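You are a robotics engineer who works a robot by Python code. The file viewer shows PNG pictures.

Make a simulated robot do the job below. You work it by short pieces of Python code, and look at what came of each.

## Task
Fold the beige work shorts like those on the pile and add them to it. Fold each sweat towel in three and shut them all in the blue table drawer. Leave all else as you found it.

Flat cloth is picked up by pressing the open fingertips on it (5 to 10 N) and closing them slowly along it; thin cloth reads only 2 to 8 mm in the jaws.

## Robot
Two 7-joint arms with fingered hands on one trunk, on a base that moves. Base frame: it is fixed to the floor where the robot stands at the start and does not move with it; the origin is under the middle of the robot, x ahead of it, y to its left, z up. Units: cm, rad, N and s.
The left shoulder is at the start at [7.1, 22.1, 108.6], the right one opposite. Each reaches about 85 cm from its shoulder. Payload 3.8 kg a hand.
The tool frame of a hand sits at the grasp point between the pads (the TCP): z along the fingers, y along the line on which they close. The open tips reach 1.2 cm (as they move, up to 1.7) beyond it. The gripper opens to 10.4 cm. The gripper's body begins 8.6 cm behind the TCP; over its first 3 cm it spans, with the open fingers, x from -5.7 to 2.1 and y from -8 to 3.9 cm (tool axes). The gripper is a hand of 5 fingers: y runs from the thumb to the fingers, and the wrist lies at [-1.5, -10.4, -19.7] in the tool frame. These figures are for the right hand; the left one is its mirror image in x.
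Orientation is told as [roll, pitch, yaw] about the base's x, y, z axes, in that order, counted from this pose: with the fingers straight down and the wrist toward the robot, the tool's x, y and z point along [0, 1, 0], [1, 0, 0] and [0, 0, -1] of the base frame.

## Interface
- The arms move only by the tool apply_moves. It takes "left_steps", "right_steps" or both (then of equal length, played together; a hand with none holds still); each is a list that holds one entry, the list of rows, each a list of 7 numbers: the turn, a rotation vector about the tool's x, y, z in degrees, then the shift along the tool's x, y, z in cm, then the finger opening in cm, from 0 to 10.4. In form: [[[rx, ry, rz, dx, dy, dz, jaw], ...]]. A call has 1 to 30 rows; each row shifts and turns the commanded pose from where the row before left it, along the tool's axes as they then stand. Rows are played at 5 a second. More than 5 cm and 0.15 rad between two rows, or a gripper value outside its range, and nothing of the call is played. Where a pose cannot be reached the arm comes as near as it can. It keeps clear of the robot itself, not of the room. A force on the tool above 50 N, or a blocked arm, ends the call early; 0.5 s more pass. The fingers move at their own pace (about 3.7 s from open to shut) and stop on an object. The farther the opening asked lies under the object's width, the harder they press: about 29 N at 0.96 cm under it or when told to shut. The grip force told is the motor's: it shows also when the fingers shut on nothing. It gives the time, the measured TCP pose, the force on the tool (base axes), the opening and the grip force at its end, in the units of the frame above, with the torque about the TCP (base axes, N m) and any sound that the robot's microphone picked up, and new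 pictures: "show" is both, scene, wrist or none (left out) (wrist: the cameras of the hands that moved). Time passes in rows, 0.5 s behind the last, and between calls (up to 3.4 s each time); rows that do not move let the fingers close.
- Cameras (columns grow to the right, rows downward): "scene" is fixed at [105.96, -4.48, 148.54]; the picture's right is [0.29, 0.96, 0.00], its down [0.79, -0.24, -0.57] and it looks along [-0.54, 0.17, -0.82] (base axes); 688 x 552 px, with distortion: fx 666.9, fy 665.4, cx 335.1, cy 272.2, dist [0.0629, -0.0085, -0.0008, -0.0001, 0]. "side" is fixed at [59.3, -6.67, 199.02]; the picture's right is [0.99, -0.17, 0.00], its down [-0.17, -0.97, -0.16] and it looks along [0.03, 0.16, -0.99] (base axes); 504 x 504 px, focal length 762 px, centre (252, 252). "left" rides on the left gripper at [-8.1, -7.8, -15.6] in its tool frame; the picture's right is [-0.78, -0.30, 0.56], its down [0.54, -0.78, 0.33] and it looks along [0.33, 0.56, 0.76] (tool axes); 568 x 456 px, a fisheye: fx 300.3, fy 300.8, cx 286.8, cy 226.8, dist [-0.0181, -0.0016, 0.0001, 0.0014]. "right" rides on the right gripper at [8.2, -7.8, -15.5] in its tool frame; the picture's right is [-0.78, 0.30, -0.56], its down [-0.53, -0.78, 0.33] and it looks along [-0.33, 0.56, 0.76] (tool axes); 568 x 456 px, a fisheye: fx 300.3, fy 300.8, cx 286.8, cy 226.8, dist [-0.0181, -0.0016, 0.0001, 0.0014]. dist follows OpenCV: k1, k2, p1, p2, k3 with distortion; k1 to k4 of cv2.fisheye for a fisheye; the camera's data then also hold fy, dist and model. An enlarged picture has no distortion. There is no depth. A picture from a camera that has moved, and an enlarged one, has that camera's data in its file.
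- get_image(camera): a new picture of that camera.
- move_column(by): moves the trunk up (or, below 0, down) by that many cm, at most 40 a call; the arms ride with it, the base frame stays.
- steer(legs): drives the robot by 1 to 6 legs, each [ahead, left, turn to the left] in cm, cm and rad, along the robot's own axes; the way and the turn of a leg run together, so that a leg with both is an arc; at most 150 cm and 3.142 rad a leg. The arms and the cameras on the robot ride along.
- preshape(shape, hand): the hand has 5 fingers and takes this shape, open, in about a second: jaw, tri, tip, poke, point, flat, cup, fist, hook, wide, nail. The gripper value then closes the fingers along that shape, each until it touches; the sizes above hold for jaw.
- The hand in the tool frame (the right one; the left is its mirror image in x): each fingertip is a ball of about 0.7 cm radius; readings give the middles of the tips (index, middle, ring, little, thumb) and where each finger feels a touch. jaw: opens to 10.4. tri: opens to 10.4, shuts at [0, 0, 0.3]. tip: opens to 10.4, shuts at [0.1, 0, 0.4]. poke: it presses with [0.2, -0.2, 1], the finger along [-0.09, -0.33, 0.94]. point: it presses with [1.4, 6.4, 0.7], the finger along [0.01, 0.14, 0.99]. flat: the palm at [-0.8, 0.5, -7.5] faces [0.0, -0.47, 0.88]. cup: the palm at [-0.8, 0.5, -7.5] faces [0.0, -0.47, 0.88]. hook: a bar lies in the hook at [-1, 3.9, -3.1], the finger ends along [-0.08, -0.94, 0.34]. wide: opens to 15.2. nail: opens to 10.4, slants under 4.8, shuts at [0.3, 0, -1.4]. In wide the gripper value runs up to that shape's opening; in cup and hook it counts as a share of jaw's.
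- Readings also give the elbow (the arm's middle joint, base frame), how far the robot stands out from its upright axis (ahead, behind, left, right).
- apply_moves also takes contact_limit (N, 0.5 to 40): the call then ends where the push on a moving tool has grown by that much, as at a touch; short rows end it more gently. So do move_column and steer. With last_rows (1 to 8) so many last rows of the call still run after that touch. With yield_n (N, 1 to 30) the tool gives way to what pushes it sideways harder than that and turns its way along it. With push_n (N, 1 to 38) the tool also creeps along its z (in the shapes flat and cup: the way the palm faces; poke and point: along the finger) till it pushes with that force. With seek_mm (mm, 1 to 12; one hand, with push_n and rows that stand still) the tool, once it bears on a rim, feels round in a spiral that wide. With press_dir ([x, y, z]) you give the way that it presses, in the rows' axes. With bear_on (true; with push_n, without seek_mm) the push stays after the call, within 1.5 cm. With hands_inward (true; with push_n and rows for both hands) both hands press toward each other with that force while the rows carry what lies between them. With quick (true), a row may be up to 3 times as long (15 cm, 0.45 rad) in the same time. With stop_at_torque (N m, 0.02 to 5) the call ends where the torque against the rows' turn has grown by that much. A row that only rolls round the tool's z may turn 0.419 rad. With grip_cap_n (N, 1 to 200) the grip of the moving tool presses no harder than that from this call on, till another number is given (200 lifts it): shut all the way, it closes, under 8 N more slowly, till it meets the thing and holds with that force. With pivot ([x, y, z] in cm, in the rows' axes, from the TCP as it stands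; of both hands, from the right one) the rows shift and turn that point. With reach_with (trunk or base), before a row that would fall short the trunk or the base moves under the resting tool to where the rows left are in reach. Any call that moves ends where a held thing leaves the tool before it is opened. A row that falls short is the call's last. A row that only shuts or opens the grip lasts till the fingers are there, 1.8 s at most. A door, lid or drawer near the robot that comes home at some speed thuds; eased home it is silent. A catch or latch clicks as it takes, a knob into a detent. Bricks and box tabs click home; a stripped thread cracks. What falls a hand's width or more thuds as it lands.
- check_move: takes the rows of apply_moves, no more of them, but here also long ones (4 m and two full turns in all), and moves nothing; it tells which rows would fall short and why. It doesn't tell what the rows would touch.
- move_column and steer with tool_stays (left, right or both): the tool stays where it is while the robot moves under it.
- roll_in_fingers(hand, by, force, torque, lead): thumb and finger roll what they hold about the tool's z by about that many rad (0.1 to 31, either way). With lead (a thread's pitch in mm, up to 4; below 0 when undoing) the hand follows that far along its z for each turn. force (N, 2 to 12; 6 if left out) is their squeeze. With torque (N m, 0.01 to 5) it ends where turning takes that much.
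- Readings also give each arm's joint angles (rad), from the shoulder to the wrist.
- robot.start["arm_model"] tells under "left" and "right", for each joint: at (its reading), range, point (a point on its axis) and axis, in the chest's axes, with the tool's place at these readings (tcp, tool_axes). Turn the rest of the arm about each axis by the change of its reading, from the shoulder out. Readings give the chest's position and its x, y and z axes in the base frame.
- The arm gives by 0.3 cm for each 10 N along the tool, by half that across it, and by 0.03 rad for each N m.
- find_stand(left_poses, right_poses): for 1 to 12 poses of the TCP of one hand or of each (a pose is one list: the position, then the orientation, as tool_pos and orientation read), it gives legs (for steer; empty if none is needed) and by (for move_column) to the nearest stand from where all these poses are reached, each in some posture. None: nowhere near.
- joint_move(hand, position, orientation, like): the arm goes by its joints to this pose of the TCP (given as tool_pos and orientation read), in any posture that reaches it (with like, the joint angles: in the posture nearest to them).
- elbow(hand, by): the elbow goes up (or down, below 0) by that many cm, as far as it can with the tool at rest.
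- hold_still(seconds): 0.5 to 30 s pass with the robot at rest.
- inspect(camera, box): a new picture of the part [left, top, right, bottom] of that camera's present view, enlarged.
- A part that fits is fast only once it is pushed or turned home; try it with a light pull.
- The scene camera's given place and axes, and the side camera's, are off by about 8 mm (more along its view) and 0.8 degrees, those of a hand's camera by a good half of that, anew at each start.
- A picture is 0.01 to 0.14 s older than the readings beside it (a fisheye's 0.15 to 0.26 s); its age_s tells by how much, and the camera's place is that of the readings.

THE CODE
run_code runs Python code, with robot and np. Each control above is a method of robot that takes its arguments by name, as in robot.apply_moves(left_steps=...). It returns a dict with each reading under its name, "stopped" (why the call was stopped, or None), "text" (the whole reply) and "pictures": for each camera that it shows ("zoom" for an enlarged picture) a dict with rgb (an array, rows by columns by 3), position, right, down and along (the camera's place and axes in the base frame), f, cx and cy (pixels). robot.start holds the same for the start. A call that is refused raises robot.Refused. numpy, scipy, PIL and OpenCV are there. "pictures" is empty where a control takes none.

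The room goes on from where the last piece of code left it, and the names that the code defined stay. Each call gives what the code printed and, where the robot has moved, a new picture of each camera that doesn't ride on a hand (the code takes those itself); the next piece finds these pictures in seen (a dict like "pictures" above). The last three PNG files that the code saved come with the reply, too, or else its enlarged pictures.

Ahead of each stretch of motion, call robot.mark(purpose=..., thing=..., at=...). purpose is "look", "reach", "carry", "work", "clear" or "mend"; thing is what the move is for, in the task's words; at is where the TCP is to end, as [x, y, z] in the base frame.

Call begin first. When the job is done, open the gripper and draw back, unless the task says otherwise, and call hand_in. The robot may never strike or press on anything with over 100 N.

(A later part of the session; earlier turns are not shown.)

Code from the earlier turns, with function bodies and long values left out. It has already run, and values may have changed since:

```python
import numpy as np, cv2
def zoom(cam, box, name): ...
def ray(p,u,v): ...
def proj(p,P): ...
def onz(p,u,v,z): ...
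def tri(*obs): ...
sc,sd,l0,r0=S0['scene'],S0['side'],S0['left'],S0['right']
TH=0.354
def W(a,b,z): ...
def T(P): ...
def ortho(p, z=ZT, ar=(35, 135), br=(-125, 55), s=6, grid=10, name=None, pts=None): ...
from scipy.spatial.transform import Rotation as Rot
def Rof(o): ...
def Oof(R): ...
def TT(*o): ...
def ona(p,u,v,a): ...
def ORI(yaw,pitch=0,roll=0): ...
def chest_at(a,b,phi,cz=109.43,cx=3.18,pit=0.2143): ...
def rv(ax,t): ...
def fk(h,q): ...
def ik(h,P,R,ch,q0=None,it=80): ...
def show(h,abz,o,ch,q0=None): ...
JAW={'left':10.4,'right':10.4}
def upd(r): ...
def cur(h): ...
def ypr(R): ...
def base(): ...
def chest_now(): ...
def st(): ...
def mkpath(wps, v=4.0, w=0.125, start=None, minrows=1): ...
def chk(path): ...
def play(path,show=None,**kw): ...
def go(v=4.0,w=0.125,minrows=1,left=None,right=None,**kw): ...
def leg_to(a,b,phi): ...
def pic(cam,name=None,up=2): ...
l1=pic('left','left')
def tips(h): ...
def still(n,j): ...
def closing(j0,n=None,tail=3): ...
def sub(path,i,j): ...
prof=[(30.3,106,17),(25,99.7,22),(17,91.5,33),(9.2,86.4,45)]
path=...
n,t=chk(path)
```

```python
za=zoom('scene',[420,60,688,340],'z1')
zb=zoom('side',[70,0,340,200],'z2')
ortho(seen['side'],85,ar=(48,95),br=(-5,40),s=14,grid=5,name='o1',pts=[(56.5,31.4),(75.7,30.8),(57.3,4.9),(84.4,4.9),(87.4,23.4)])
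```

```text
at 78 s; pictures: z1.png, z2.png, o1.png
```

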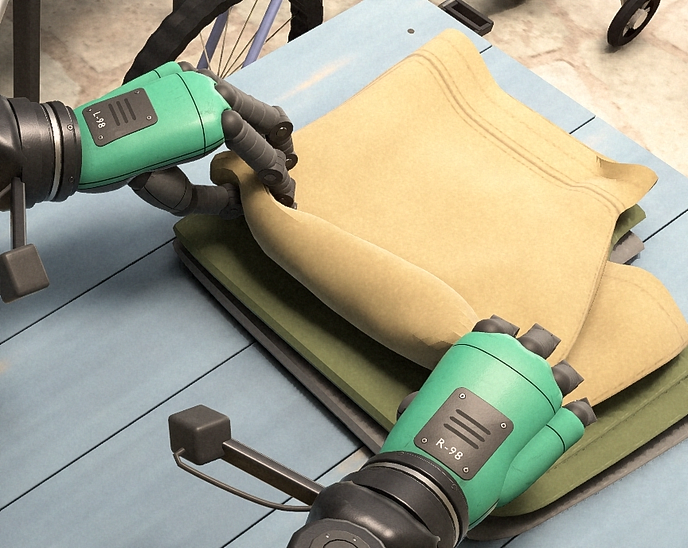

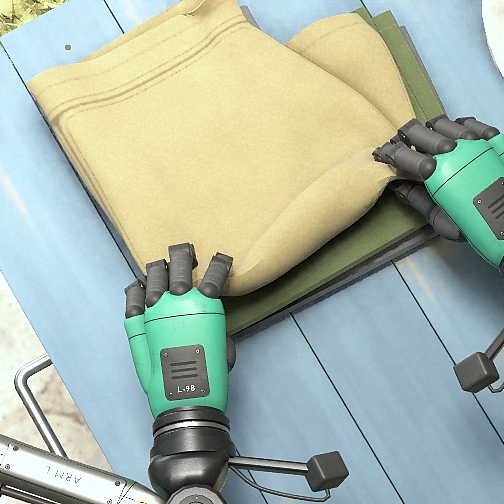

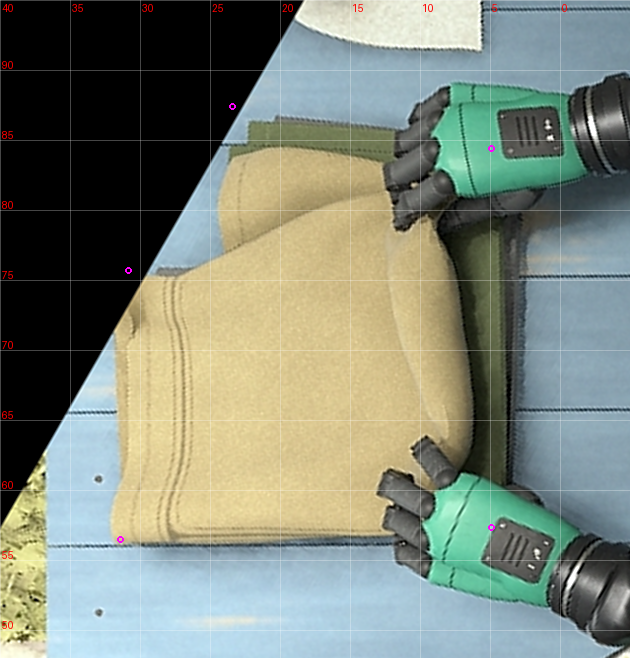

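```python
path=mkpath({'left':[((61.3,8.5,86.5),(68,45,-5),0),((61.1,8,86.8),(66,45,-5),4.5),((60,3,87.6),(62,42,-4),6),((57,-2,93),(52,25,0),6)],
             'right':[((80.6,8.5,86.5),(94,46,6),0),((80.6,8,86.8),(94,46,6),4.5),((80.8,3,87.6),(92,44,6),6),((85,2,92),(72,22,3),5)]},v=[1,0.08,1.8,3])
n,t=chk(path); print(n,t[:400])
if t.startswith('every'):
    robot.mark(purpose='clear',thing='beige work shorts',at=W(85,2,92).round(1).tolist())
    r=play(path); st()
    l3=pic('left','left'); r3=pic('right','right')
```

```text
20 left hand would fall short: row 18, 19, 20 (row 18: the arm would meet the other arm; short by 0.7 cm and 0.035 rad; the last pose is in reach with the trunk moved by 5.0 cm; with reach_with the robot looks for a place from which the rows are in reach)
left fingertips at the last pose, as now bent (base frame): [[56.0, 18.4, 93.0], [53.5, 19.6, 93.1], [51.6, 18.9, 93.3], [50.0, 19.2, 94.3], [54.2,
at 78 s; pictures: scene, side
```

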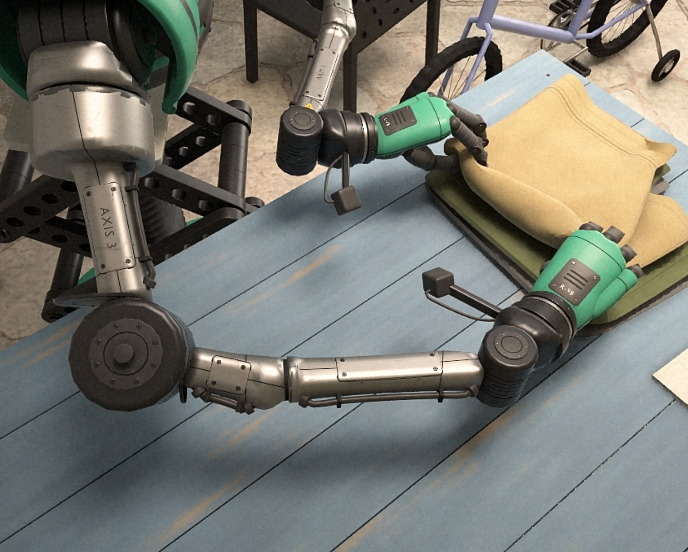

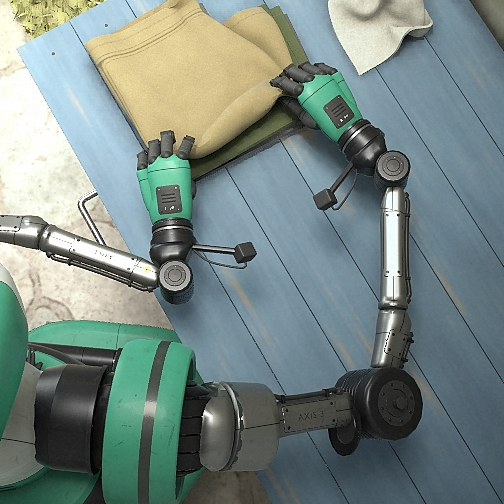

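```python
path=mkpath({'left':[((61.3,8.5,86.5),(68,45,-5),0),((61.1,8,86.8),(66,45,-5),4.5),((58.8,3.4,87.6),(60,42,-4),6),((50,4,93),(42,25,0),6)],
             'right':[((80.6,8.5,86.5),(94,46,6),0),((80.6,8,86.8),(94,46,6),4.5),((80.8,3,87.6),(92,44,6),6),((85,2,92),(72,22,3),5)]},v=[1,0.08,1.8,3])
n,t=chk(path); print(n,t[:400])
if t.startswith('every'):
    robot.mark(purpose='clear',thing='beige work shorts',at=W(85,2,92).round(1).tolist())
    r=play(path); st()
    l3=pic('left','left'); r3=pic('right','right')
```

```text
20 left hand would fall short: row 18, 19, 20 (row 18: the arm would meet the robot's body; short by 0.5 cm and 0.017 rad; another posture of the arm reaches the last pose; with reach_with the robot looks for a place from which the rows are in reach)
left fingertips at the last pose, as now bent (base frame): [[47.4, 21.3, 93.1], [45.2, 22.9, 93.1], [43.1, 22.5, 93.3], [41.7, 23.1, 94.4], [45.5, 20.8
at 78 s; pictures: scene, side
```

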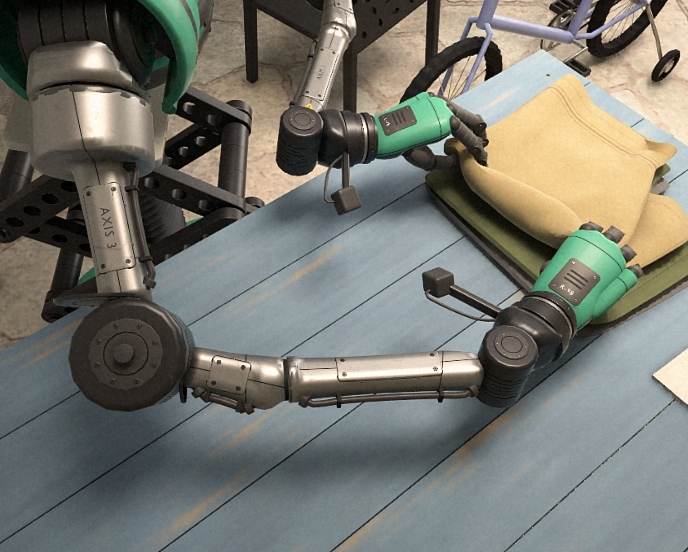

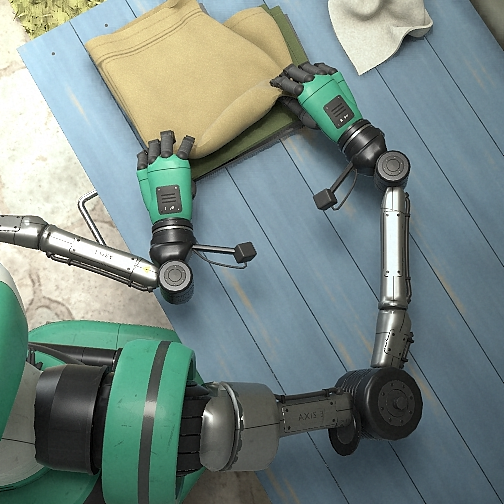

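```python
path=mkpath({'left':[((61.3,8.5,86.5),(68,45,-5),0),((61.1,8,86.8),(66,45,-5),4.5),((58.8,3.4,87.6),(60,42,-4),6),((55.5,5.5,92.5),(52,33,-2),6),((45,18,97),(38,20,0),6)],
             'right':[((80.6,8.5,86.5),(94,46,6),0),((80.6,8,86.8),(94,46,6),4.5),((80.8,3,87.6),(92,44,6),6),((83.5,1.5,91.5),(80,30,4),5.5),((93,7,88),(52,6,1),5)]},v=[1,0.08,1.8,2.5,3.5])
n,t=chk(path); print(n,t[:400])
if t.startswith('every'):
    robot.mark(purpose='clear',thing='beige work shorts',at=W(93,7,88).round(1).tolist())
    r=play(path); st()
    l3=pic('left','left'); r3=pic('right','right')
```

```text
20 every row is in reach
left fingertips at the last pose, as now bent (base frame): [[37.8, 32.6, 97.0], [35.7, 34.3, 97.1], [33.7, 34.1, 97.3], [32.3, 34.9, 98.4], [35.9, 32.2, 96.8]]
right fingertips at the last pose, as now bent (base frame): [[84.4, 40.7, 87.6], [85.9, 39.2, 87.8], [87.4, 38.3, 88.0], [88.8, 37.9, 89.2], [83.7, 39.0, 87.9]]
t 82.4 stopped None base [ 20.48 -19.65   0.94] chest [ 22.17 -16.85 109.49] travel [-17.1, 28.5]
  left [44.93 18.   97.07] [37.7 20.1  0.2] gap 5.83 gf 0.0 F [ 0.5  -0.08 -0.2 ] elb [10. 22. 90.] q [ 0.97  0.44 -0.78  2.46  0.3  -1.79  0.81]
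  right [92.94  7.14 88.03] [52.3  5.9  1.2] gap 5.0 gf 0.0 F [ 0.06 -0.13  0.3 ] elb [ 71. -32. 114.] q [-0.77  1.98  0.73  1.47  1.59 -0.58  0.38]
at 82 s; pictures: scene, side, left.png, right.png
```

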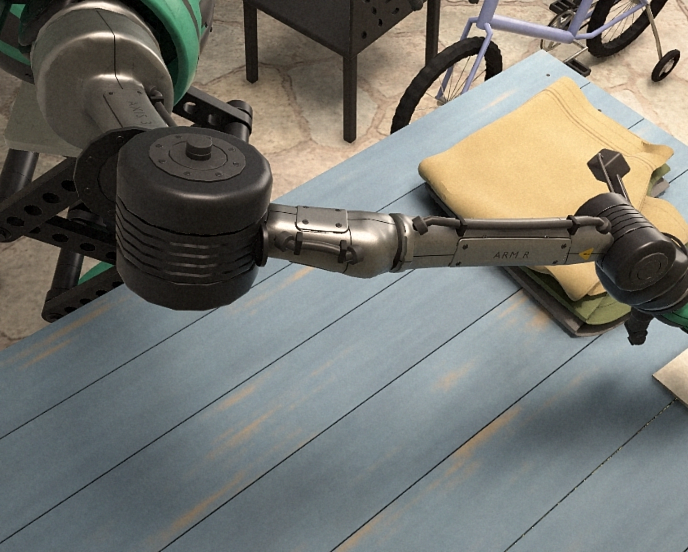

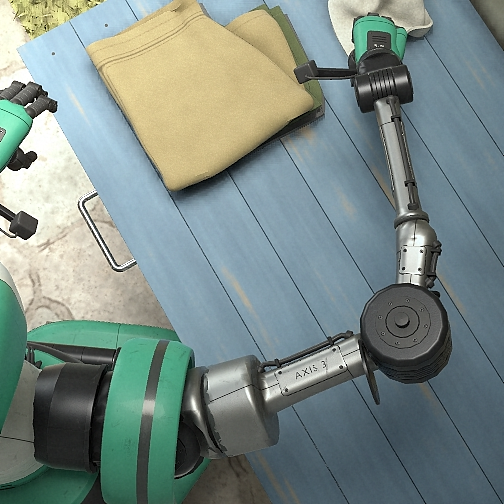

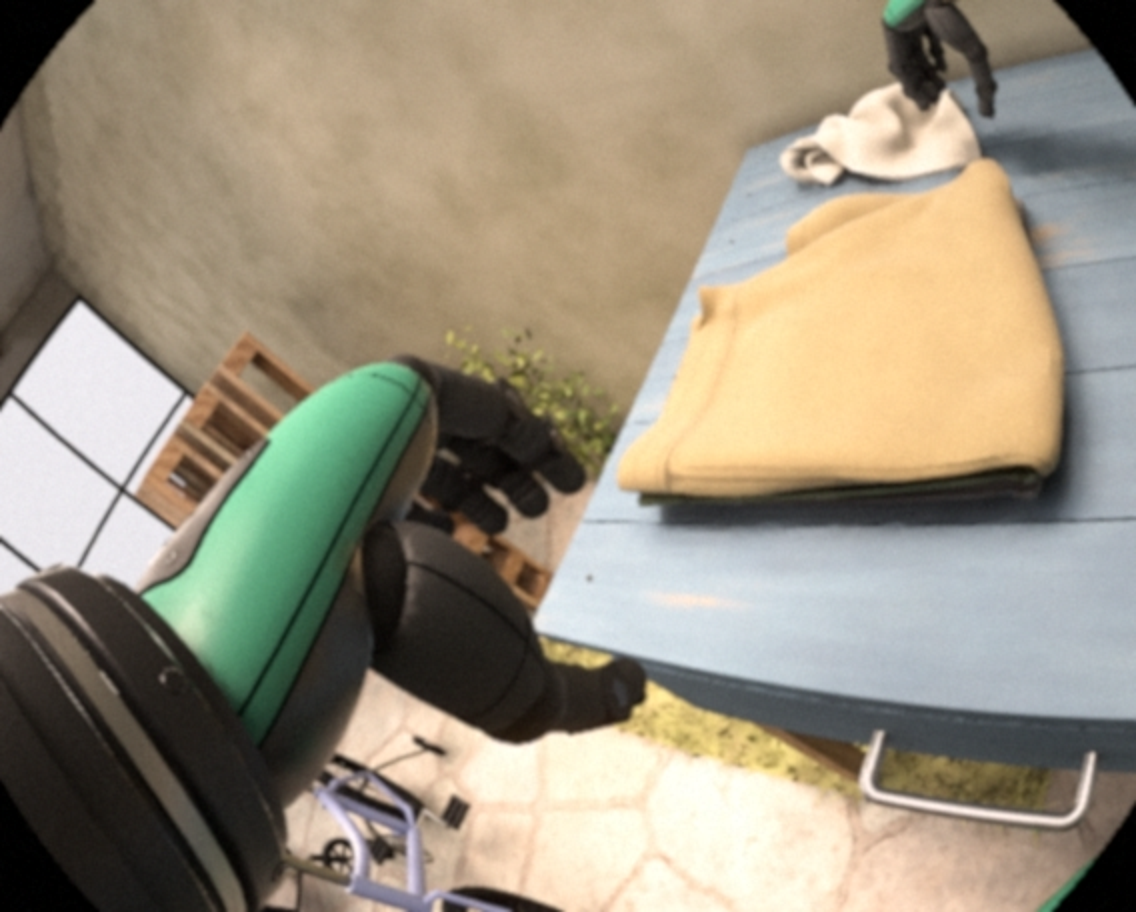

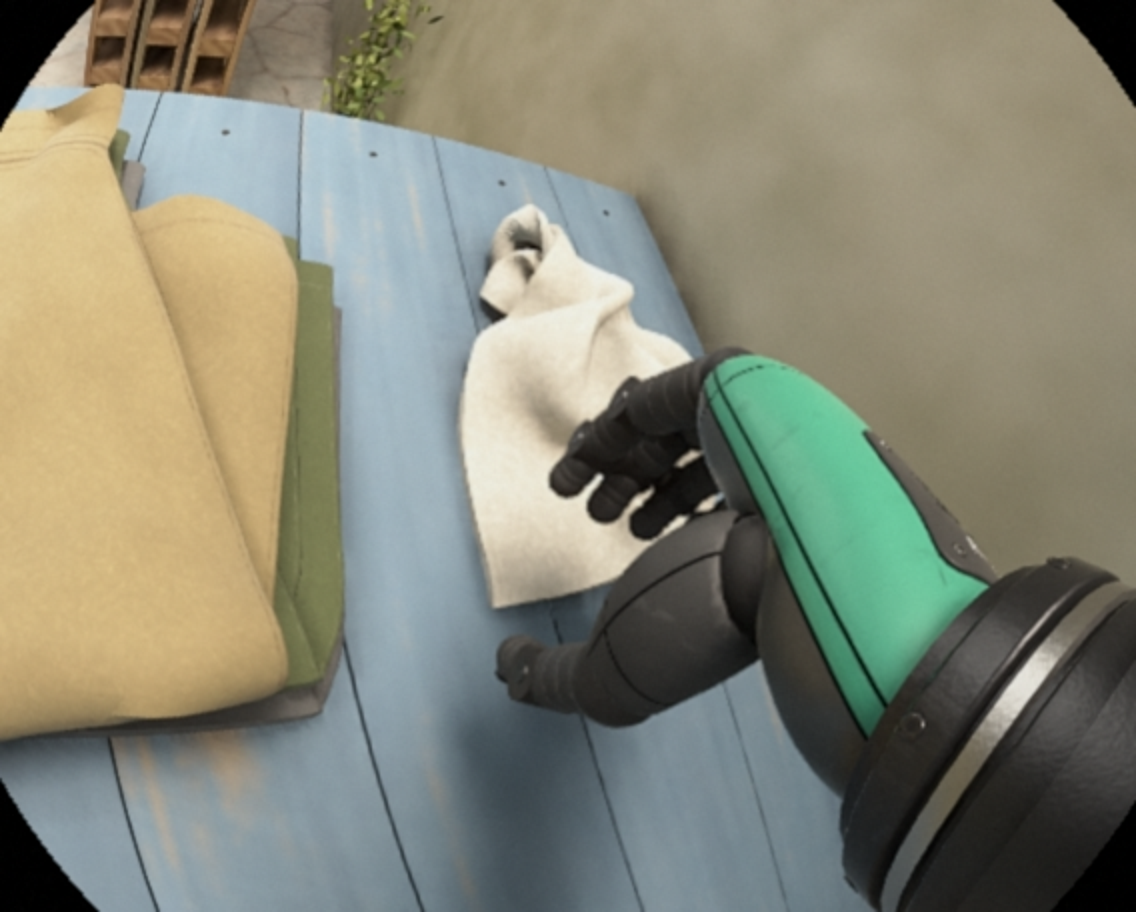

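```python
za=zoom('right',[20,30,200,370],'z1')
zb=zoom('side',[70,0,340,200],'z2')
zc=zoom('right',[220,90,370,320],'z3')
print(T(onz(r3,247,303,80.4)),T(onz(sd,360,75,80.4)),T(onz(l1,184,401,80.4)))
```

```text
[94.1   7.26 80.4 ] [93.15  6.86 80.4 ] [93.13  7.88 80.4 ]
at 82 s; pictures: z1.png, z2.png, z3.png
```

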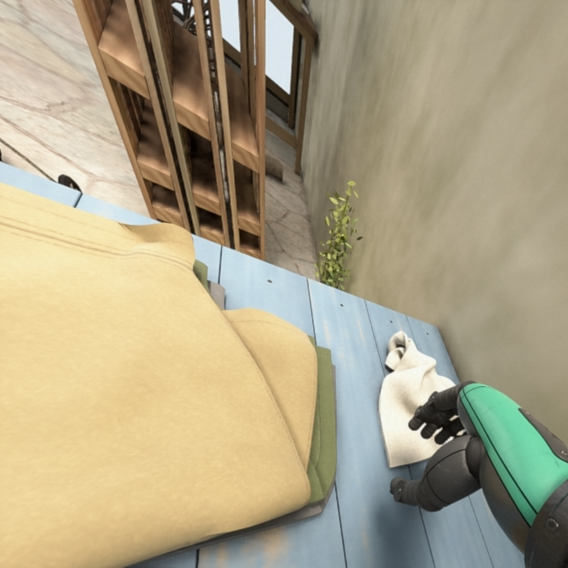

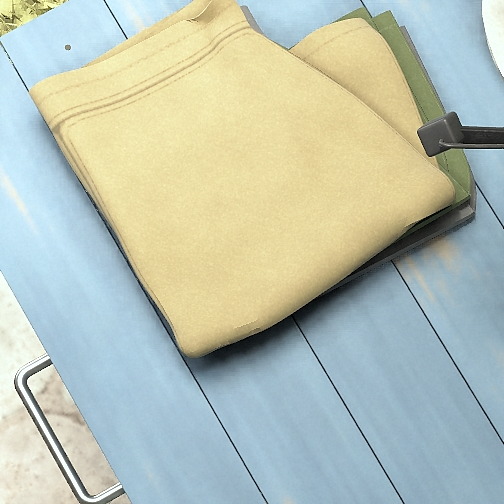

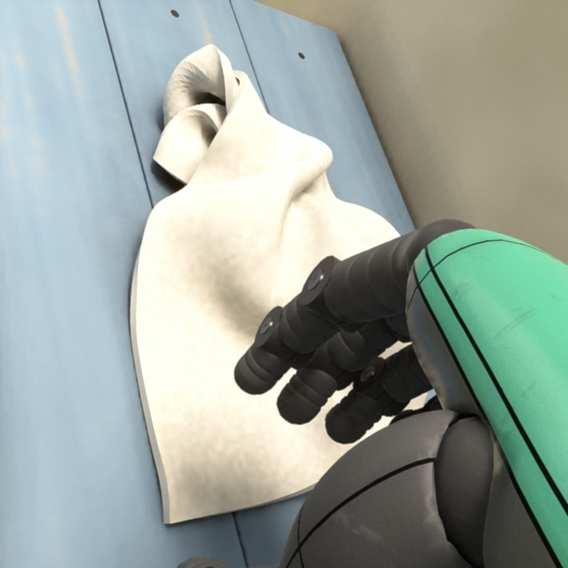

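```python
robot.mark(purpose='reach',thing='white sweat towel',at=W(96.6,10.1,81.4).round(1).tolist())
path=mkpath({'right':[((96.0,9.6,85),(46,1,0),4.4),((96.6,10.1,82.3),(45,0,0),4.4)]},v=[3,2])
n,t=chk(path); print(n,t[:100])
r=play(path)
r=upd(robot.apply_moves(right_steps=[still(5,4.4)+closing(4.4,10,3)],push_n=7)); JAW['right']=0; st()
zb=zoom('right',[205,200,380,375],'z2')
```

```text
4 every row is in reach
right fingertips at the last pose, as now bent (base frame): [[88.0, 46.1, 81.
t 88.4 stopped None base [ 20.48 -19.66   0.94] chest [ 22.08 -16.99 109.55] travel [-17.1, 28.5]
  left [44.86 17.89 97.12] [37.9 20.3  0.3] gap 5.83 gf 0.2 F [0.26 0.12 0.  ] elb [10. 22. 90.] q [ 0.97  0.44 -0.78  2.46  0.29 -1.79  0.81]
  right [96.78  9.94 81.91] [44.7  0.9 -0.2] gap 0.68 gf 28.6 F [ 2.05 -1.08  8.5 ] elb [ 71. -23. 113.] q [-1.04  2.26  0.74  1.1   1.79 -0.53  0.39]
at 88 s; pictures: scene, side, z2.png
```

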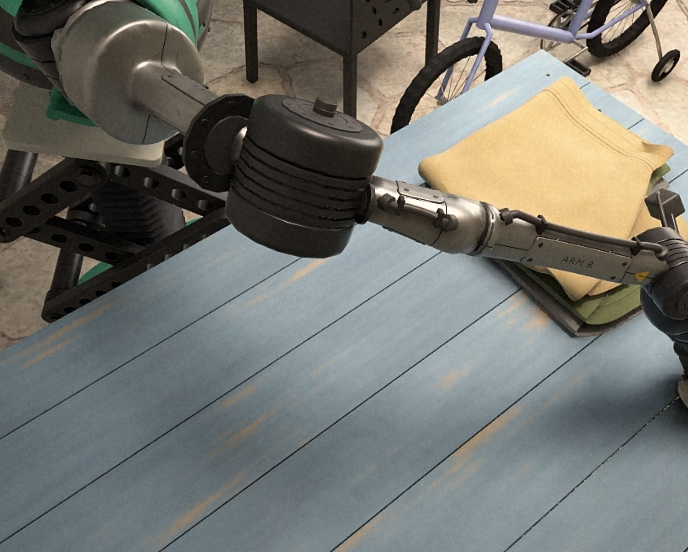

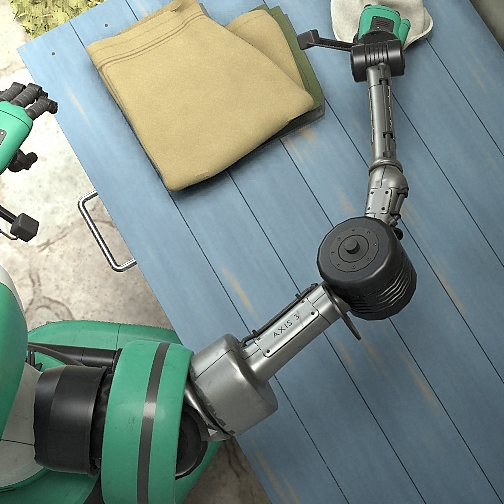

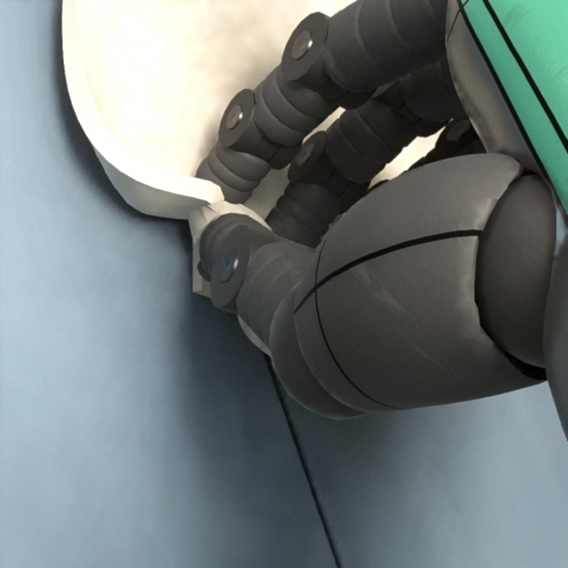

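```python
path=mkpath({'right':[((96.8,10,86),(45,2,0),0),((96,8,104),(48,18,0),0),((91,0,122),(52,42,0),0),((83,-6,133),(55,52,0),0)]},v=[1.5,3.5,4,4])
n,t=chk(path); print(n,t[:500])
ch=chest_at(21,-22,0.0)
show('right',(83,-6,133),(55,52,0),ch); show('right',(70,-24,135),(20,55,0),ch)
```

```text
17 every row is in reach
right fingertips at the last pose, as now bent (base frame): [[79.5, 25.1, 133.6], [81.3, 24.3, 133.3], [82.9, 23.5, 133.3], [84.1, 22.4, 134.2], [79.8, 23.7, 132.6]]
right (83, -6, 133) (55, 52, 0) err 0.00 [ 1.83 -0.04 -0.59  1.14  1.06 -0.9   0.  ] elbow [ 57. -41. 112.] wrist [ 72. -25. 137.] ext 55.4
right (70, -24, 135) (20, 55, 0) err 0.00 [ 1.85  0.39 -0.6   2.03  0.6  -1.57  0.76] elbow [ 56. -54. 113.] wrist [ 50. -33. 138.] ext 38.0
at 88 s; pictures: scene, side
```

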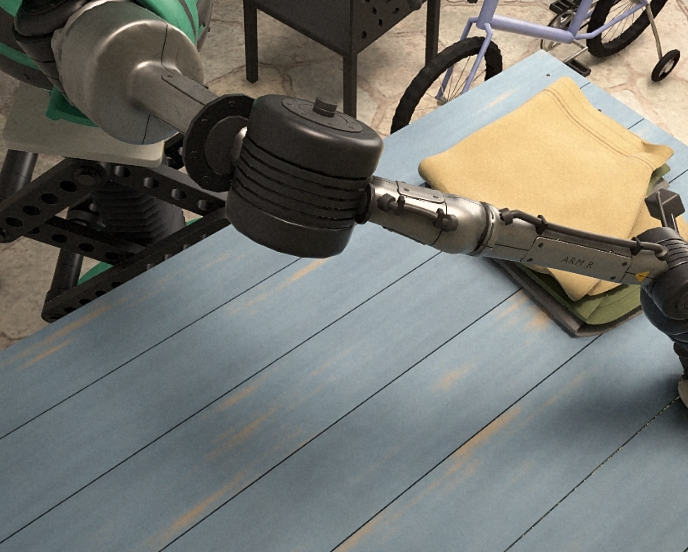

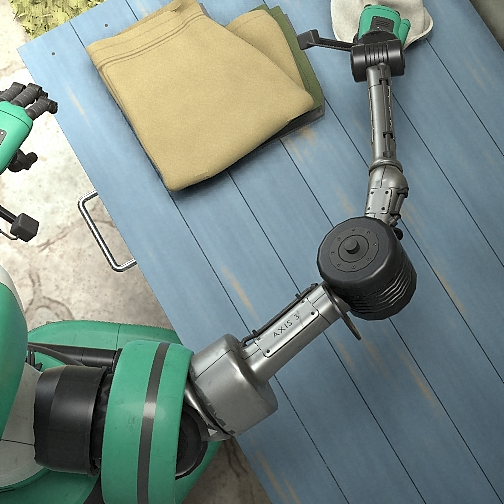

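```python
path=mkpath({'right':[((96.8,10,86),(45,2,0),0),((96.5,8,104),(48,18,0),0),((93.5,-2,122),(48,42,0),0),((86,-9,133),(45,52,0),0)]},v=[1.5,3.5,4,4])
n,t=chk(path); print(n,t[:100])
if t.startswith('every'):
    robot.mark(purpose='carry',thing='white sweat towel',at=W(86,-9,133).round(1).tolist())
    r=play(path); st()
    l3=pic('left','left'); r3=pic('right','right')
```

```text
17 every row is in reach
right fingertips at the last pose, as now bent (base frame): [[83.6, 23.4, 133
t 92.9 stopped None base [ 20.48 -19.66   0.94] chest [ 22.16 -16.94 109.57] travel [-17.2, 28.5]
  left [44.97 17.95 97.04] [37.9 20.2  0.3] gap 5.83 gf 0.1 F [ 0.64  0.3  -0.3 ] elb [10. 22. 90.] q [ 0.97  0.44 -0.78  2.46  0.29 -1.79  0.81]
  right [ 86.34  -8.42 132.78] [45.3 51.1  0.1] gap 0.24 gf 28.5 F [ 0.35  0.08 -0.7 ] elb [ 67. -43. 110.] q [ 0.22  1.51  1.01  1.9   1.22 -1.13  0.4 ]
at 94 s; pictures: scene, side, left.png, right.png
```

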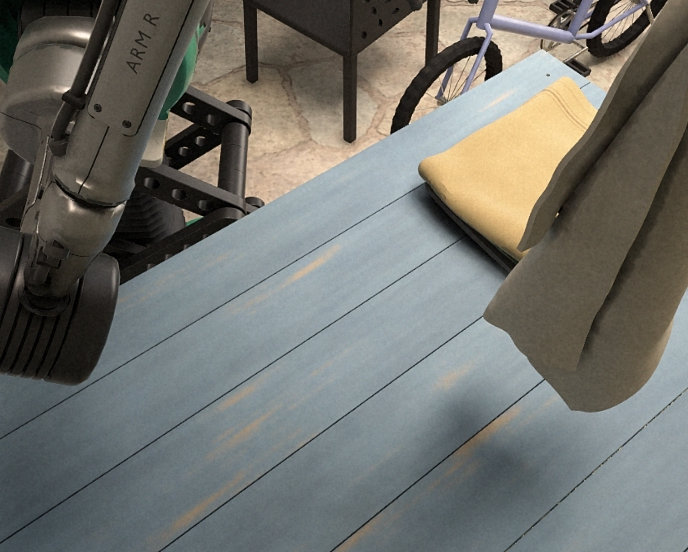

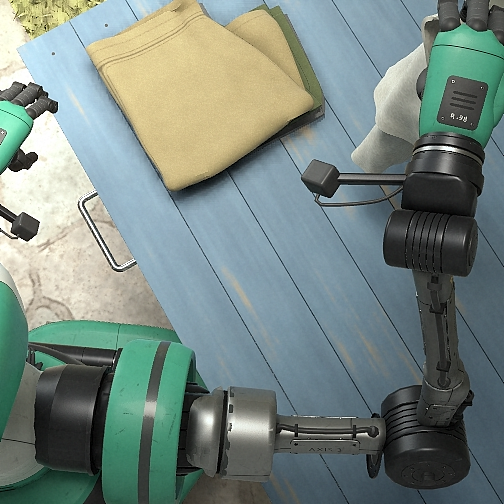

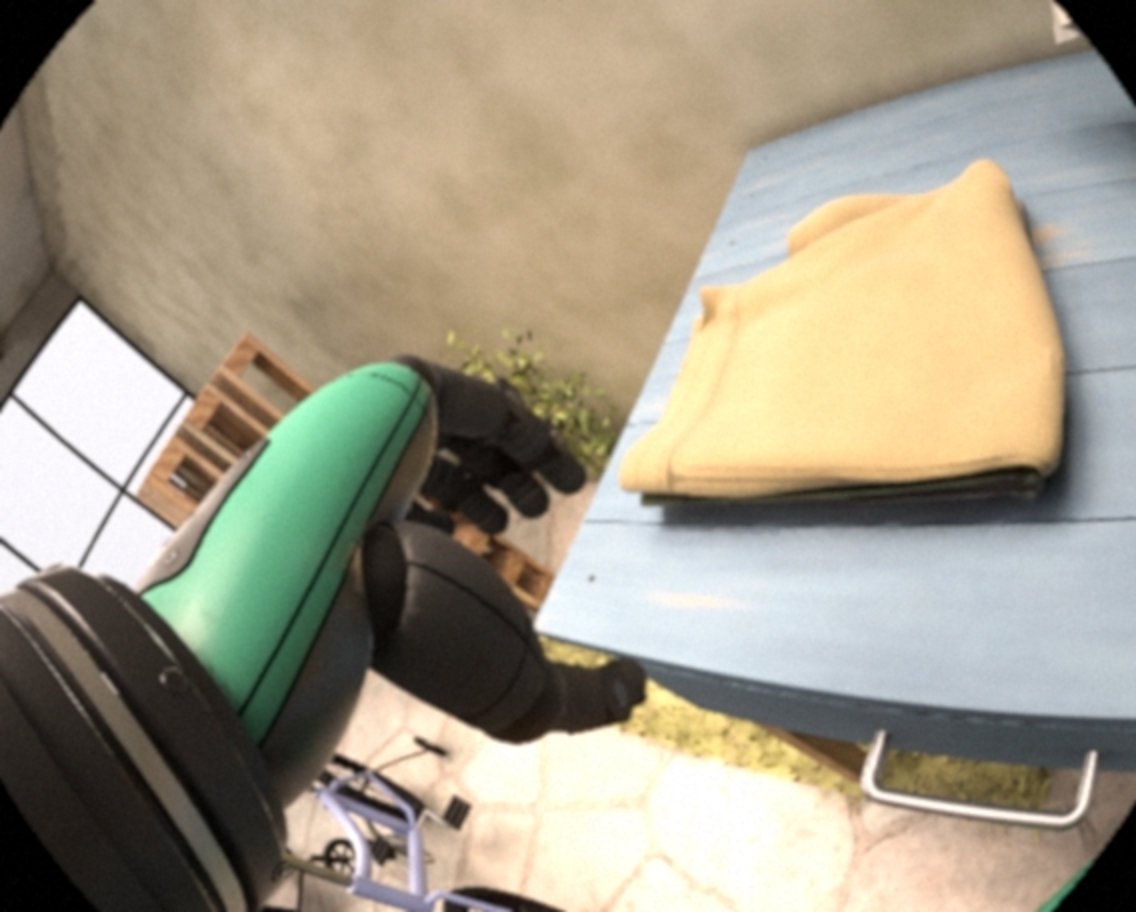

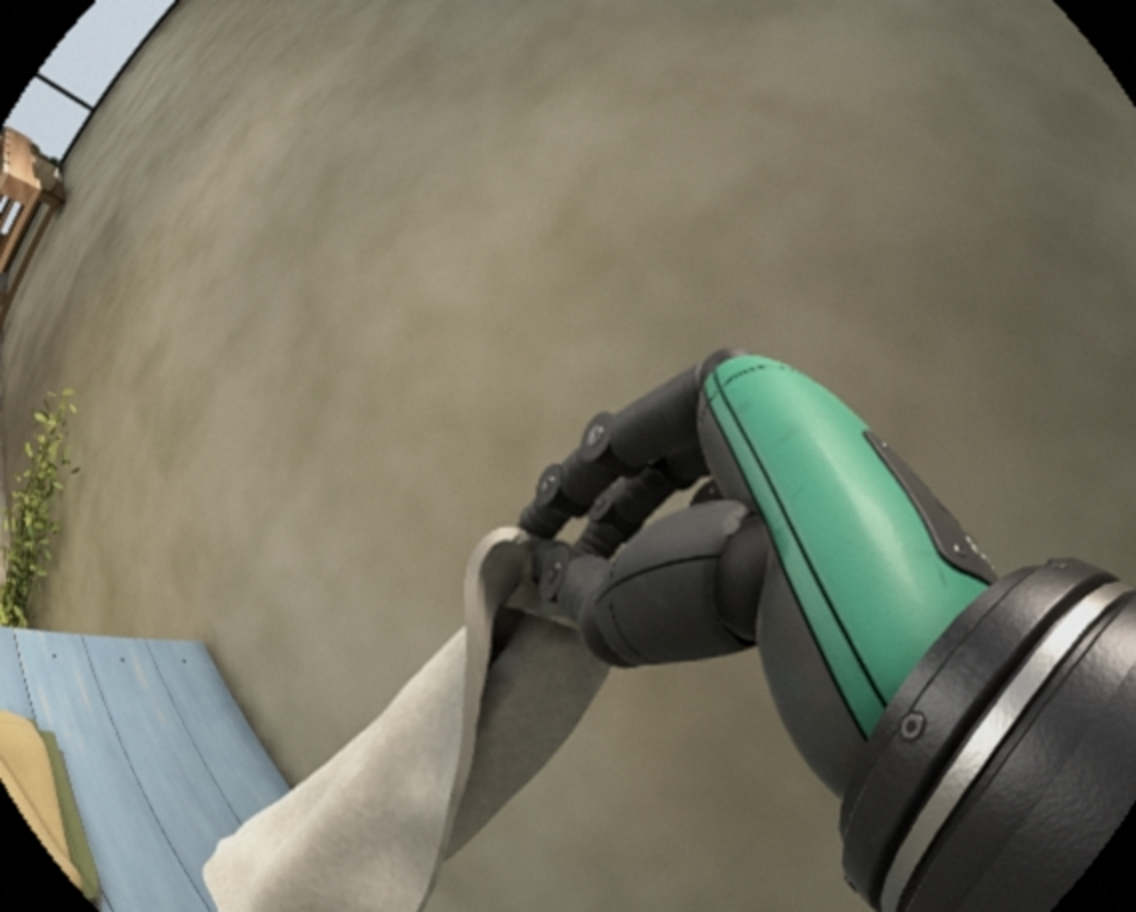

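```python
za=zoom('scene',[460,0,688,430],'z1')
zb=zoom('right',[80,240,330,456],'z2')
zc=zoom('side',[335,0,504,190],'z3')
print(TT((seen['scene'],484,317),(seen['side'],352,160)))
```

```text
(array([80.72, -8.03, 92.27]), [1.16, 1.16])
at 98 s; pictures: z1.png, z2.png, z3.png
```

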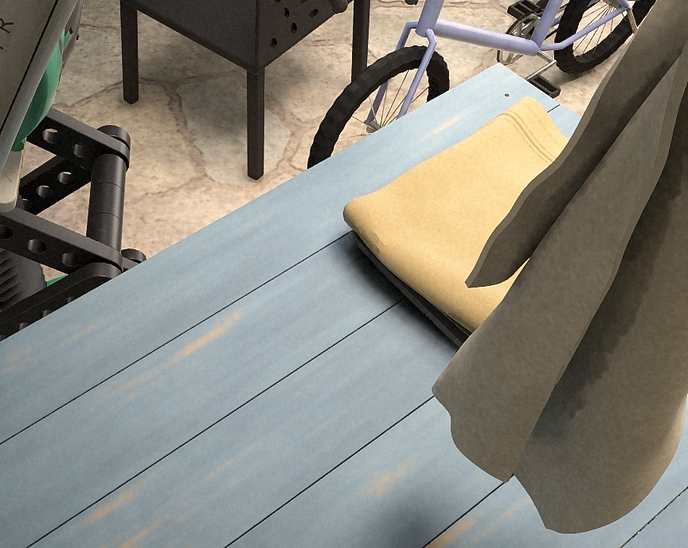

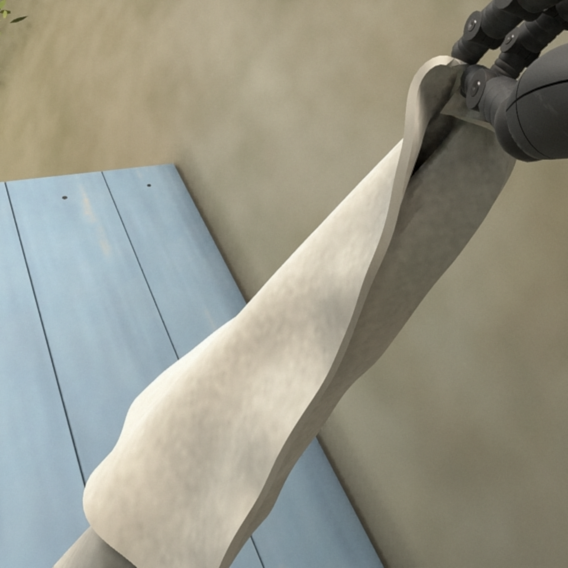

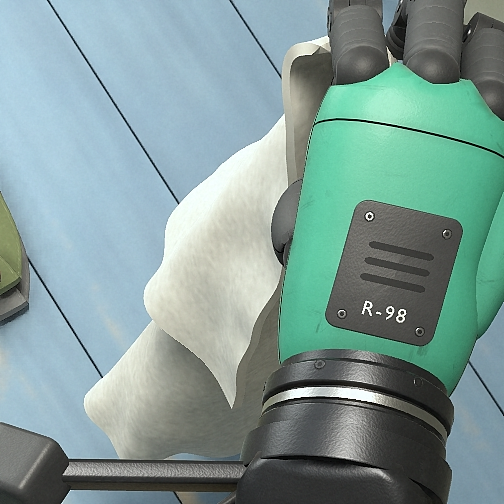

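```python
B=TT((za,467,287),(zc,233,408)); print('B',B, np.linalg.norm(B[0]-T(cur('right')[0])))
print('fold',TT((za,432,390),(zc,85,405)))
for uv in [(510,481),(548,529)]:
    o,d=ray(za,*uv); print([T(o+d*(z-o[2])/d[2]) for z in (84,88,92,96)])
st()
```

```text
B (array([ 82.06, -12.8 , 111.12]), [0.06, 0.06]) 22.509073725944386
fold (array([80.31, -6.92, 92.65]), [1.38, 1.38])
[array([87.11, -4.33, 84.  ]), array([87.78, -6.6 , 88.  ]), array([88.44, -8.87, 92.  ]), array([ 89.11, -11.14,  96.  ])]
[array([91.82, -5.07, 84.  ]), array([92.19, -7.29, 88.  ]), array([92.57, -9.52, 92.  ]), array([ 92.94, -11.74,  96.  ])]
t 92.9 stopped None base [ 20.48 -19.66   0.94] chest [ 22.16 -16.94 109.57] travel [-17.2, 28.5]
  left [44.97 17.95 97.04] [37.9 20.2  0.3] gap 5.83 gf 0.1 F [ 0.64  0.3  -0.3 ] elb [10. 22. 90.] q [ 0.97  0.44 -0.78  2.46  0.29 -1.79  0.81]
  right [ 86.34  -8.42 132.78] [45.3 51.1  0.1] gap 0.24 gf 28.5 F [ 0.35  0.08 -0.7 ] elb [ 67. -43. 110.] q [ 0.22  1.51  1.01  1.9   1.22 -1.13  0.4 ]
at 98 s; pictures: none, as the robot has not moved
```

```python
def ZY(az,el,twist=0,hand='left'):
    # tool z at azimuth az / elevation el (table frame); y horizontal, to the left of z for the left hand, to the right for the right hand
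    az,el=np.radians(az)+TH,np.radians(el)
    z=np.array([np.cos(az)*np.cos(el),np.sin(az)*np.cos(el),np.sin(el)])
    y=np.array([-np.sin(az),np.cos(az),0])*(1 if hand=='left' else -1)
    R=np.c_[np.cross(y,z),y,z]
    return R@Rot.from_euler('z',np.radians(twist)).as_matrix()
def body(h,P,R,wp):
    sx=1 if h=='right' else -1
    cam=P+R@np.array([8.2*sx,-7.8,-15.5]); pts=[]
    for A,B_,r in ((wp[1],wp[3],5),(wp[3],wp[5],4.5),(wp[5],P+R@np.array([-1.5*sx,0,-8]),4.5),(wp[6],cam,2.2),(P+R@np.array([-1.5*sx,0,-8]),P,3.5)):
        for s in np.linspace(0,1,6): pts.append(np.r_[A+(B_-A)*s,r])
    pts.append(np.r_[wp[3],6.5])
    return np.array(pts)
def clear(b1,b2): return (np.linalg.norm(b1[:,None,:3]-b2[None,:,:3],axis=2)-b1[:,None,3]-b2[None,:,3]).min()
ch=chest_at(21,-24,0)
res=[]
qR0=[1.8,0.5,-0.7,1.9,0.6,-1.5,0.8]; qL0=[1.1,0.5,-0.8,1.7,-0.3,-1.2,0.0]
for A in [(80,-24),(86,-24),(80,-34),(86,-34),(80,-44),(84,-16)]:
  for psi in (-10,-25,-40):
    P=W(*A,132.8); R=ORI(psi,51,0); q,e,wp=ik('right',P,R,ch,qR0)
    if e>0.2: continue
    bR=body('right',P,R,wp)
    Bp=np.array(A)+6.1*np.array([np.cos(np.radians(psi-179)),np.sin(np.radians(psi-179))])
    for dl in (20,35):
      for el in (15,35):
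        R2=ZY(psi+45-dl,el); P2=W(*Bp,111)+R2[:,2]*1.5
        q2,e2,wp2=ik('left',P2,R2,ch,qL0)
        if e2<0.2: res.append((round(clear(bR,body('left',P2,R2,wp2)),1),A,psi,dl,el,q.round(1),q2.round(1),T(wp2[3]).round(0)))
res.sort(key=lambda x:-x[0])
for x in res[:25]: print(*x)
```

```text
12.0 (80, -24) -40 35 15 [ 2.6 -0.1 -1.7  1.1  0.7 -1.9  1.4] [ 0.3 -0.3 -0.5  2.2 -1.  -0.7  2.1] [ 33. -13.  82.]
11.8 (80, -34) -40 35 15 [ 2.5  0.2 -1.6  1.4  0.6 -1.9  1.3] [ 0.5 -0.4 -0.7  2.  -1.3 -0.9  2.4] [ 37. -14.  83.]
11.0 (80, -24) -40 20 15 [ 2.6 -0.1 -1.7  1.1  0.7 -1.9  1.4] [ 0.4 -0.3 -0.6  2.1 -1.4 -1.   2.4] [ 36. -12.  82.]
10.6 (80, -34) -40 20 15 [ 2.5  0.2 -1.6  1.4  0.6 -1.9  1.3] [ 0.7 -0.3 -0.9  1.8 -1.4 -1.4  2.6] [ 42. -13.  85.]
9.3 (80, -44) -40 35 15 [ 2.3  0.5 -1.4  1.6  0.4 -1.9  1.2] [ 1.  -0.3 -1.1  1.6 -1.1 -1.4  2.8] [ 48. -12.  90.]
8.2 (86, -24) -40 35 15 [ 2.2 -0.3 -1.2  0.7  0.  -1.8  1.1] [ 0.5 -0.3 -0.4  2.  -1.  -0.7  2.2] [ 38. -13.  83.]
8.2 (84, -16) -25 35 15 [ 2.2 -0.3 -1.1  0.8  0.1 -1.7  1.1] [ 0.4 -0.3 -0.4  2.1 -1.3 -0.8  2.3] [ 36. -13.  83.]
7.8 (80, -24) -10 20 35 [ 2.1  0.2 -1.   1.6  0.2 -1.7  1. ] [ 0.8 -0.3 -0.8  1.5 -1.9 -1.6  2.9] [ 44. -13.  87.]
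7.6 (80, -44) -40 20 15 [ 2.3  0.5 -1.4  1.6  0.4 -1.9  1.2] [ 1.3 -0.3 -1.3  1.4 -0.9 -1.8  2.9] [ 52. -14.  97.]
7.3 (80, -24) -25 35 15 [ 2.1  0.  -1.1  1.4  0.1 -1.9  1. ] [ 0.4 -0.3 -0.7  2.1 -1.4 -1.1  2.5] [ 36. -12.  82.]
7.3 (84, -16) -25 20 15 [ 2.2 -0.3 -1.1  0.8  0.1 -1.7  1.1] [ 0.6 -0.2 -0.5  1.9 -1.5 -1.2  2.5] [ 41. -10.  83.]
7.2 (84, -16) -10 35 15 [ 2.1 -0.1 -1.1  1.2  0.2 -1.6  1. ] [ 0.6 -0.2 -0.6  1.9 -1.5 -1.2  2.5] [ 41. -10.  84.]
7.1 (86, -24) -25 35 15 [ 2.1 -0.1 -1.1  1.1  0.1 -1.7  1. ] [ 0.6 -0.3 -0.6  1.9 -1.4 -1.   2.5] [ 40. -12.  84.]
7.0 (86, -24) -40 20 15 [ 2.2 -0.3 -1.2  0.7  0.  -1.8  1.1] [ 0.6 -0.3 -0.5  1.9 -1.4 -1.   2.5] [ 40. -13.  84.]
7.0 (86, -34) -40 35 15 [ 2.1  0.1 -1.1  1.2  0.  -1.9  1. ] [ 0.7 -0.3 -0.7  1.8 -1.2 -1.   2.6] [ 43. -12.  85.]
6.9 (84, -16) -10 20 15 [ 2.1 -0.1 -1.1  1.2  0.2 -1.6  1. ] [ 0.8 -0.2 -0.7  1.7 -1.6 -1.6  2.6] [ 45. -10.  86.]
6.2 (86, -24) -25 20 15 [ 2.1 -0.1 -1.1  1.1  0.1 -1.7  1. ] [ 0.7 -0.3 -0.7  1.7 -1.5 -1.3  2.6] [ 44. -13.  86.]
6.1 (86, -24) -10 20 15 [ 2.   0.1 -1.   1.4  0.2 -1.6  0.9] [ 1.  -0.3 -0.8  1.3 -1.5 -1.7  2.7] [ 48. -14.  91.]
6.0 (86, -24) -10 35 15 [ 2.   0.1 -1.   1.4  0.2 -1.6  0.9] [ 0.8 -0.3 -0.7  1.6 -1.6 -1.4  2.7] [ 44. -13.  87.]
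5.8 (80, -24) -10 35 15 [ 2.1  0.2 -1.   1.6  0.2 -1.7  1. ] [ 0.6 -0.3 -0.8  1.8 -1.6 -1.5  2.6] [ 41. -13.  85.]
5.7 (80, -34) -25 35 15 [ 2.1  0.3 -1.   1.6  0.2 -1.9  1. ] [ 0.7 -0.3 -0.9  1.7 -1.4 -1.4  2.6] [ 43. -13.  86.]
5.6 (80, -24) -25 20 15 [ 2.1  0.  -1.1  1.4  0.1 -1.9  1. ] [ 0.6 -0.3 -0.8  1.9 -1.6 -1.4  2.5] [ 41. -12.  84.]
5.5 (86, -34) -25 35 15 [ 2.   0.2 -1.   1.4  0.1 -1.7  0.9] [ 0.8 -0.3 -0.8  1.6 -1.4 -1.3  2.7] [ 45. -14.  88.]
5.4 (86, -34) -40 20 15 [ 2.1  0.1 -1.1  1.2  0.  -1.9  1. ] [ 0.8 -0.3 -0.8  1.6 -1.4 -1.3  2.7] [ 45. -14.  88.]
4.8 (80, -24) -10 20 15 [ 2.1  0.2 -1.   1.6  0.2 -1.7  1. ] [ 0.9 -0.3 -0.9  1.6 -1.6 -1.8  2.6] [ 46. -13.  88.]
at 98 s; pictures: none, as the robot has not moved
```

```python
ch=chest_at(21,-29,0)
res=[]
for A in [(84,-22),(80,-28),(86,-28),(80,-36),(86,-36)]:
  for psi in (10,-5,-20):
    P=W(*A,132.8); R=ORI(psi,51,0); q,e,wp=ik('right',P,R,ch,qR0)
    if e>0.2: continue
    bR=body('right',P,R,wp)
    Bp=np.array(A)+6.1*np.array([np.cos(np.radians(psi-179)),np.sin(np.radians(psi-179))])
    for dl in (0,20):
      for el in (-25,0):
        R2=ZY(psi+45-dl,el,hand='right'); P2=W(*Bp,111)+R2[:,2]*1.5
        q2,e2,wp2=ik('left',P2,R2,ch,[1.2,0.8,-0.6,1.8,0.9,-0.9,1.5])
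        if e2<0.2: res.append((round(clear(bR,body('left',P2,R2,wp2)),1),A,psi,dl,el,q.round(1),q2.round(1),T(wp2[3]).round(0),ypr(R2)))
res.sort(key=lambda x:-x[0])
for x in res[:25]: print(*x)
```

```text
12.8 (84, -22) -20 20 0 [ 2.2 -0.2 -1.1  1.   0.1 -1.7  1.1] [ 1.6  1.1 -1.3  2.3  0.3 -0.6 -0.3] [ 44.  18. 107.] [-85.  -0.  90.]
12.3 (86, -28) -20 20 0 [ 2.1 -0.  -1.1  1.2  0.1 -1.7  1. ] [ 1.7  0.9 -1.4  2.1  0.2 -0.7 -0.2] [ 49.  13. 108.] [-85.  -0.  90.]
12.1 (84, -22) -5 20 0 [ 2.1 -0.  -1.   1.3  0.2 -1.6  1. ] [ 1.7  0.9 -1.4  2.3  0.1 -1.1 -0.1] [ 49.  14. 108.] [-70.  -0.  90.]
12.0 (80, -28) -20 20 0 [ 2.1  0.  -1.1  1.4  0.2 -1.9  1. ] [ 1.7  0.9 -1.3  2.4  0.2 -0.9 -0.2] [ 48.  15. 107.] [-85.  -0.  90.]
11.4 (86, -28) -5 20 0 [ 2.   0.1 -1.   1.4  0.2 -1.5  0.9] [ 1.8  0.6 -1.5  2.1  0.1 -1.2 -0.1] [ 53.   8. 110.] [-70.  -0.  90.]
11.4 (86, -36) -20 20 0 [ 2.   0.2 -1.   1.4  0.2 -1.7  0.9] [ 1.8  0.6 -1.5  2.   0.1 -0.9 -0.1] [ 54.   7. 110.] [-85.  -0.  90.]
11.3 (80, -28) -5 20 0 [ 2.   0.2 -1.   1.6  0.3 -1.7  1. ] [ 1.8  0.7 -1.5  2.3  0.1 -1.4 -0.1] [ 53.   9. 110.] [-70.  -0.  90.]
11.2 (80, -36) -20 20 0 [ 2.1  0.3 -1.   1.6  0.2 -1.9  1. ] [ 1.8  0.6 -1.5  2.2  0.1 -1.1 -0.1] [ 54.   8. 110.] [-85.  -0.  90.]
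11.0 (84, -22) 10 20 0 [ 2.   0.1 -0.9  1.4  0.4 -1.4  0.9] [ 1.9  0.6 -1.6  2.2  0.1 -1.5 -0. ] [ 53.   8. 112.] [-55.  -0.  90.]
10.5 (84, -22) -20 0 0 [ 2.2 -0.2 -1.1  1.   0.1 -1.7  1.1] [ 1.7  0.9 -1.4  2.3  0.1 -1.2 -0.1] [ 49.  13. 108.] [-65.  -0.  90.]
10.4 (80, -36) -5 20 0 [ 2.   0.4 -0.9  1.8  0.3 -1.7  0.9] [ 1.9  0.4 -1.6  2.1  0.1 -1.4  0. ] [ 56.   1. 113.] [-70.  -0.  90.]
10.4 (86, -36) -5 20 0 [ 1.9  0.3 -0.9  1.6  0.3 -1.5  0.8] [ 1.9  0.4 -1.6  1.9  0.1 -1.3  0. ] [ 56.   1. 112.] [-70.  -0.  90.]
10.2 (80, -28) 10 20 0 [ 1.9  0.3 -0.8  1.7  0.4 -1.5  0.8] [ 2.   0.4 -1.6  2.1  0.2 -1.7  0.1] [ 56.   2. 114.] [-55.  -0.  90.]
10.0 (80, -28) -20 0 0 [ 2.1  0.  -1.1  1.4  0.2 -1.9  1. ] [ 1.9  0.7 -1.5  2.3  0.1 -1.4 -0. ] [ 53.   9. 111.] [-65.  -0.  90.]
10.0 (86, -28) 10 20 0 [ 1.9  0.2 -0.9  1.5  0.4 -1.3  0.8] [ 2.   0.4 -1.6  2.   0.2 -1.5  0. ] [ 56.   2. 114.] [-55.  -0.  90.]
9.9 (86, -28) -20 0 0 [ 2.1 -0.  -1.1  1.2  0.1 -1.7  1. ] [ 1.8  0.6 -1.5  2.1  0.1 -1.3 -0.1] [ 53.   8. 110.] [-65.  -0.  90.]
9.1 (84, -22) -5 0 0 [ 2.1 -0.  -1.   1.3  0.2 -1.6  1. ] [ 1.9  0.6 -1.6  2.2  0.1 -1.6  0. ] [ 53.   7. 112.] [-50.  -0.  90.]
8.8 (80, -36) -20 0 0 [ 2.1  0.3 -1.   1.6  0.2 -1.9  1. ] [ 2.   0.4 -1.6  2.1  0.2 -1.5  0.1] [ 56.   1. 114.] [-65.  -0.  90.]
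8.7 (80, -36) 10 20 0 [ 1.8  0.5 -0.7  1.8  0.5 -1.4  0.7] [ 2.1  0.1 -1.7  1.9  0.3 -1.7  0.1] [ 56.  -7. 116.] [-55.  -0.  90.]
8.6 (86, -36) -20 0 0 [ 2.   0.2 -1.   1.4  0.2 -1.7  0.9] [ 1.9  0.4 -1.6  1.9  0.1 -1.4  0. ] [ 56.   1. 113.] [-65.  -0.  90.]
8.5 (80, -28) -5 0 0 [ 2.   0.2 -1.   1.6  0.3 -1.7  1. ] [ 2.   0.4 -1.6  2.1  0.2 -1.8  0.1] [ 55.   1. 115.] [-50.  -0.  90.]
8.3 (86, -36) 10 20 0 [ 1.9  0.4 -0.8  1.6  0.5 -1.3  0.7] [ 2.   0.1 -1.7  1.7  0.2 -1.5  0.1] [ 57.  -6. 115.] [-55.  -0.  90.]
8.2 (84, -22) -20 20 -25 [ 2.2 -0.2 -1.1  1.   0.1 -1.7  1.1] [ 1.7  1.  -1.1  2.1  1.  -0.9 -0.6] [ 47.  16. 108.] [-85.  -0.  65.]
8.0 (80, -28) -20 20 -25 [ 2.1  0.  -1.1  1.4  0.2 -1.9  1. ] [ 1.7  0.8 -1.1  2.2  0.9 -1.  -0.4] [ 50.  13. 109.] [-85.  -0.  65.]
7.9 (86, -28) -20 20 -25 [ 2.1 -0.  -1.1  1.2  0.1 -1.7  1. ] [ 1.8  0.8 -1.2  2.   0.9 -0.9 -0.5] [ 51.  11. 109.] [-85.  -0.  65.]
at 98 s; pictures: none, as the robot has not moved
```

```python
robot.mark(purpose='carry',thing='white sweat towel',at=W(85,-27,132.8).round(1).tolist())
print(leg_to(21,-28,0.0))
r=upd(robot.steer(legs=[leg_to(21,-28,0.0)],tool_stays='right')); st()
```

```text
[-3.4488498409984483, -7.962898773181755, -0.943]
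t 102.9 stopped None base [ 21.43 -24.08   0.39] chest [ 24.51 -23.02 109.55] travel [-17.1, 28.5]
  left [62.2  -5.24 97.08] [ 6.3 20.2  0.3] gap 5.83 gf 0.1 F [ 0.42  0.27 -0.1 ] elb [34. 16. 90.] q [ 0.97  0.44 -0.78  2.46  0.29 -1.79  0.81]
  right [ 86.23  -8.13 132.82] [45.6 51.1 -0.2] gap 0.24 gf 29.3 F [ 0.26  0.12 -0.8 ] elb [ 56. -52. 128.] q [-0.36  2.43  1.06  1.56  1.35 -0.42  0.89]
at 103 s; pictures: scene, side
```

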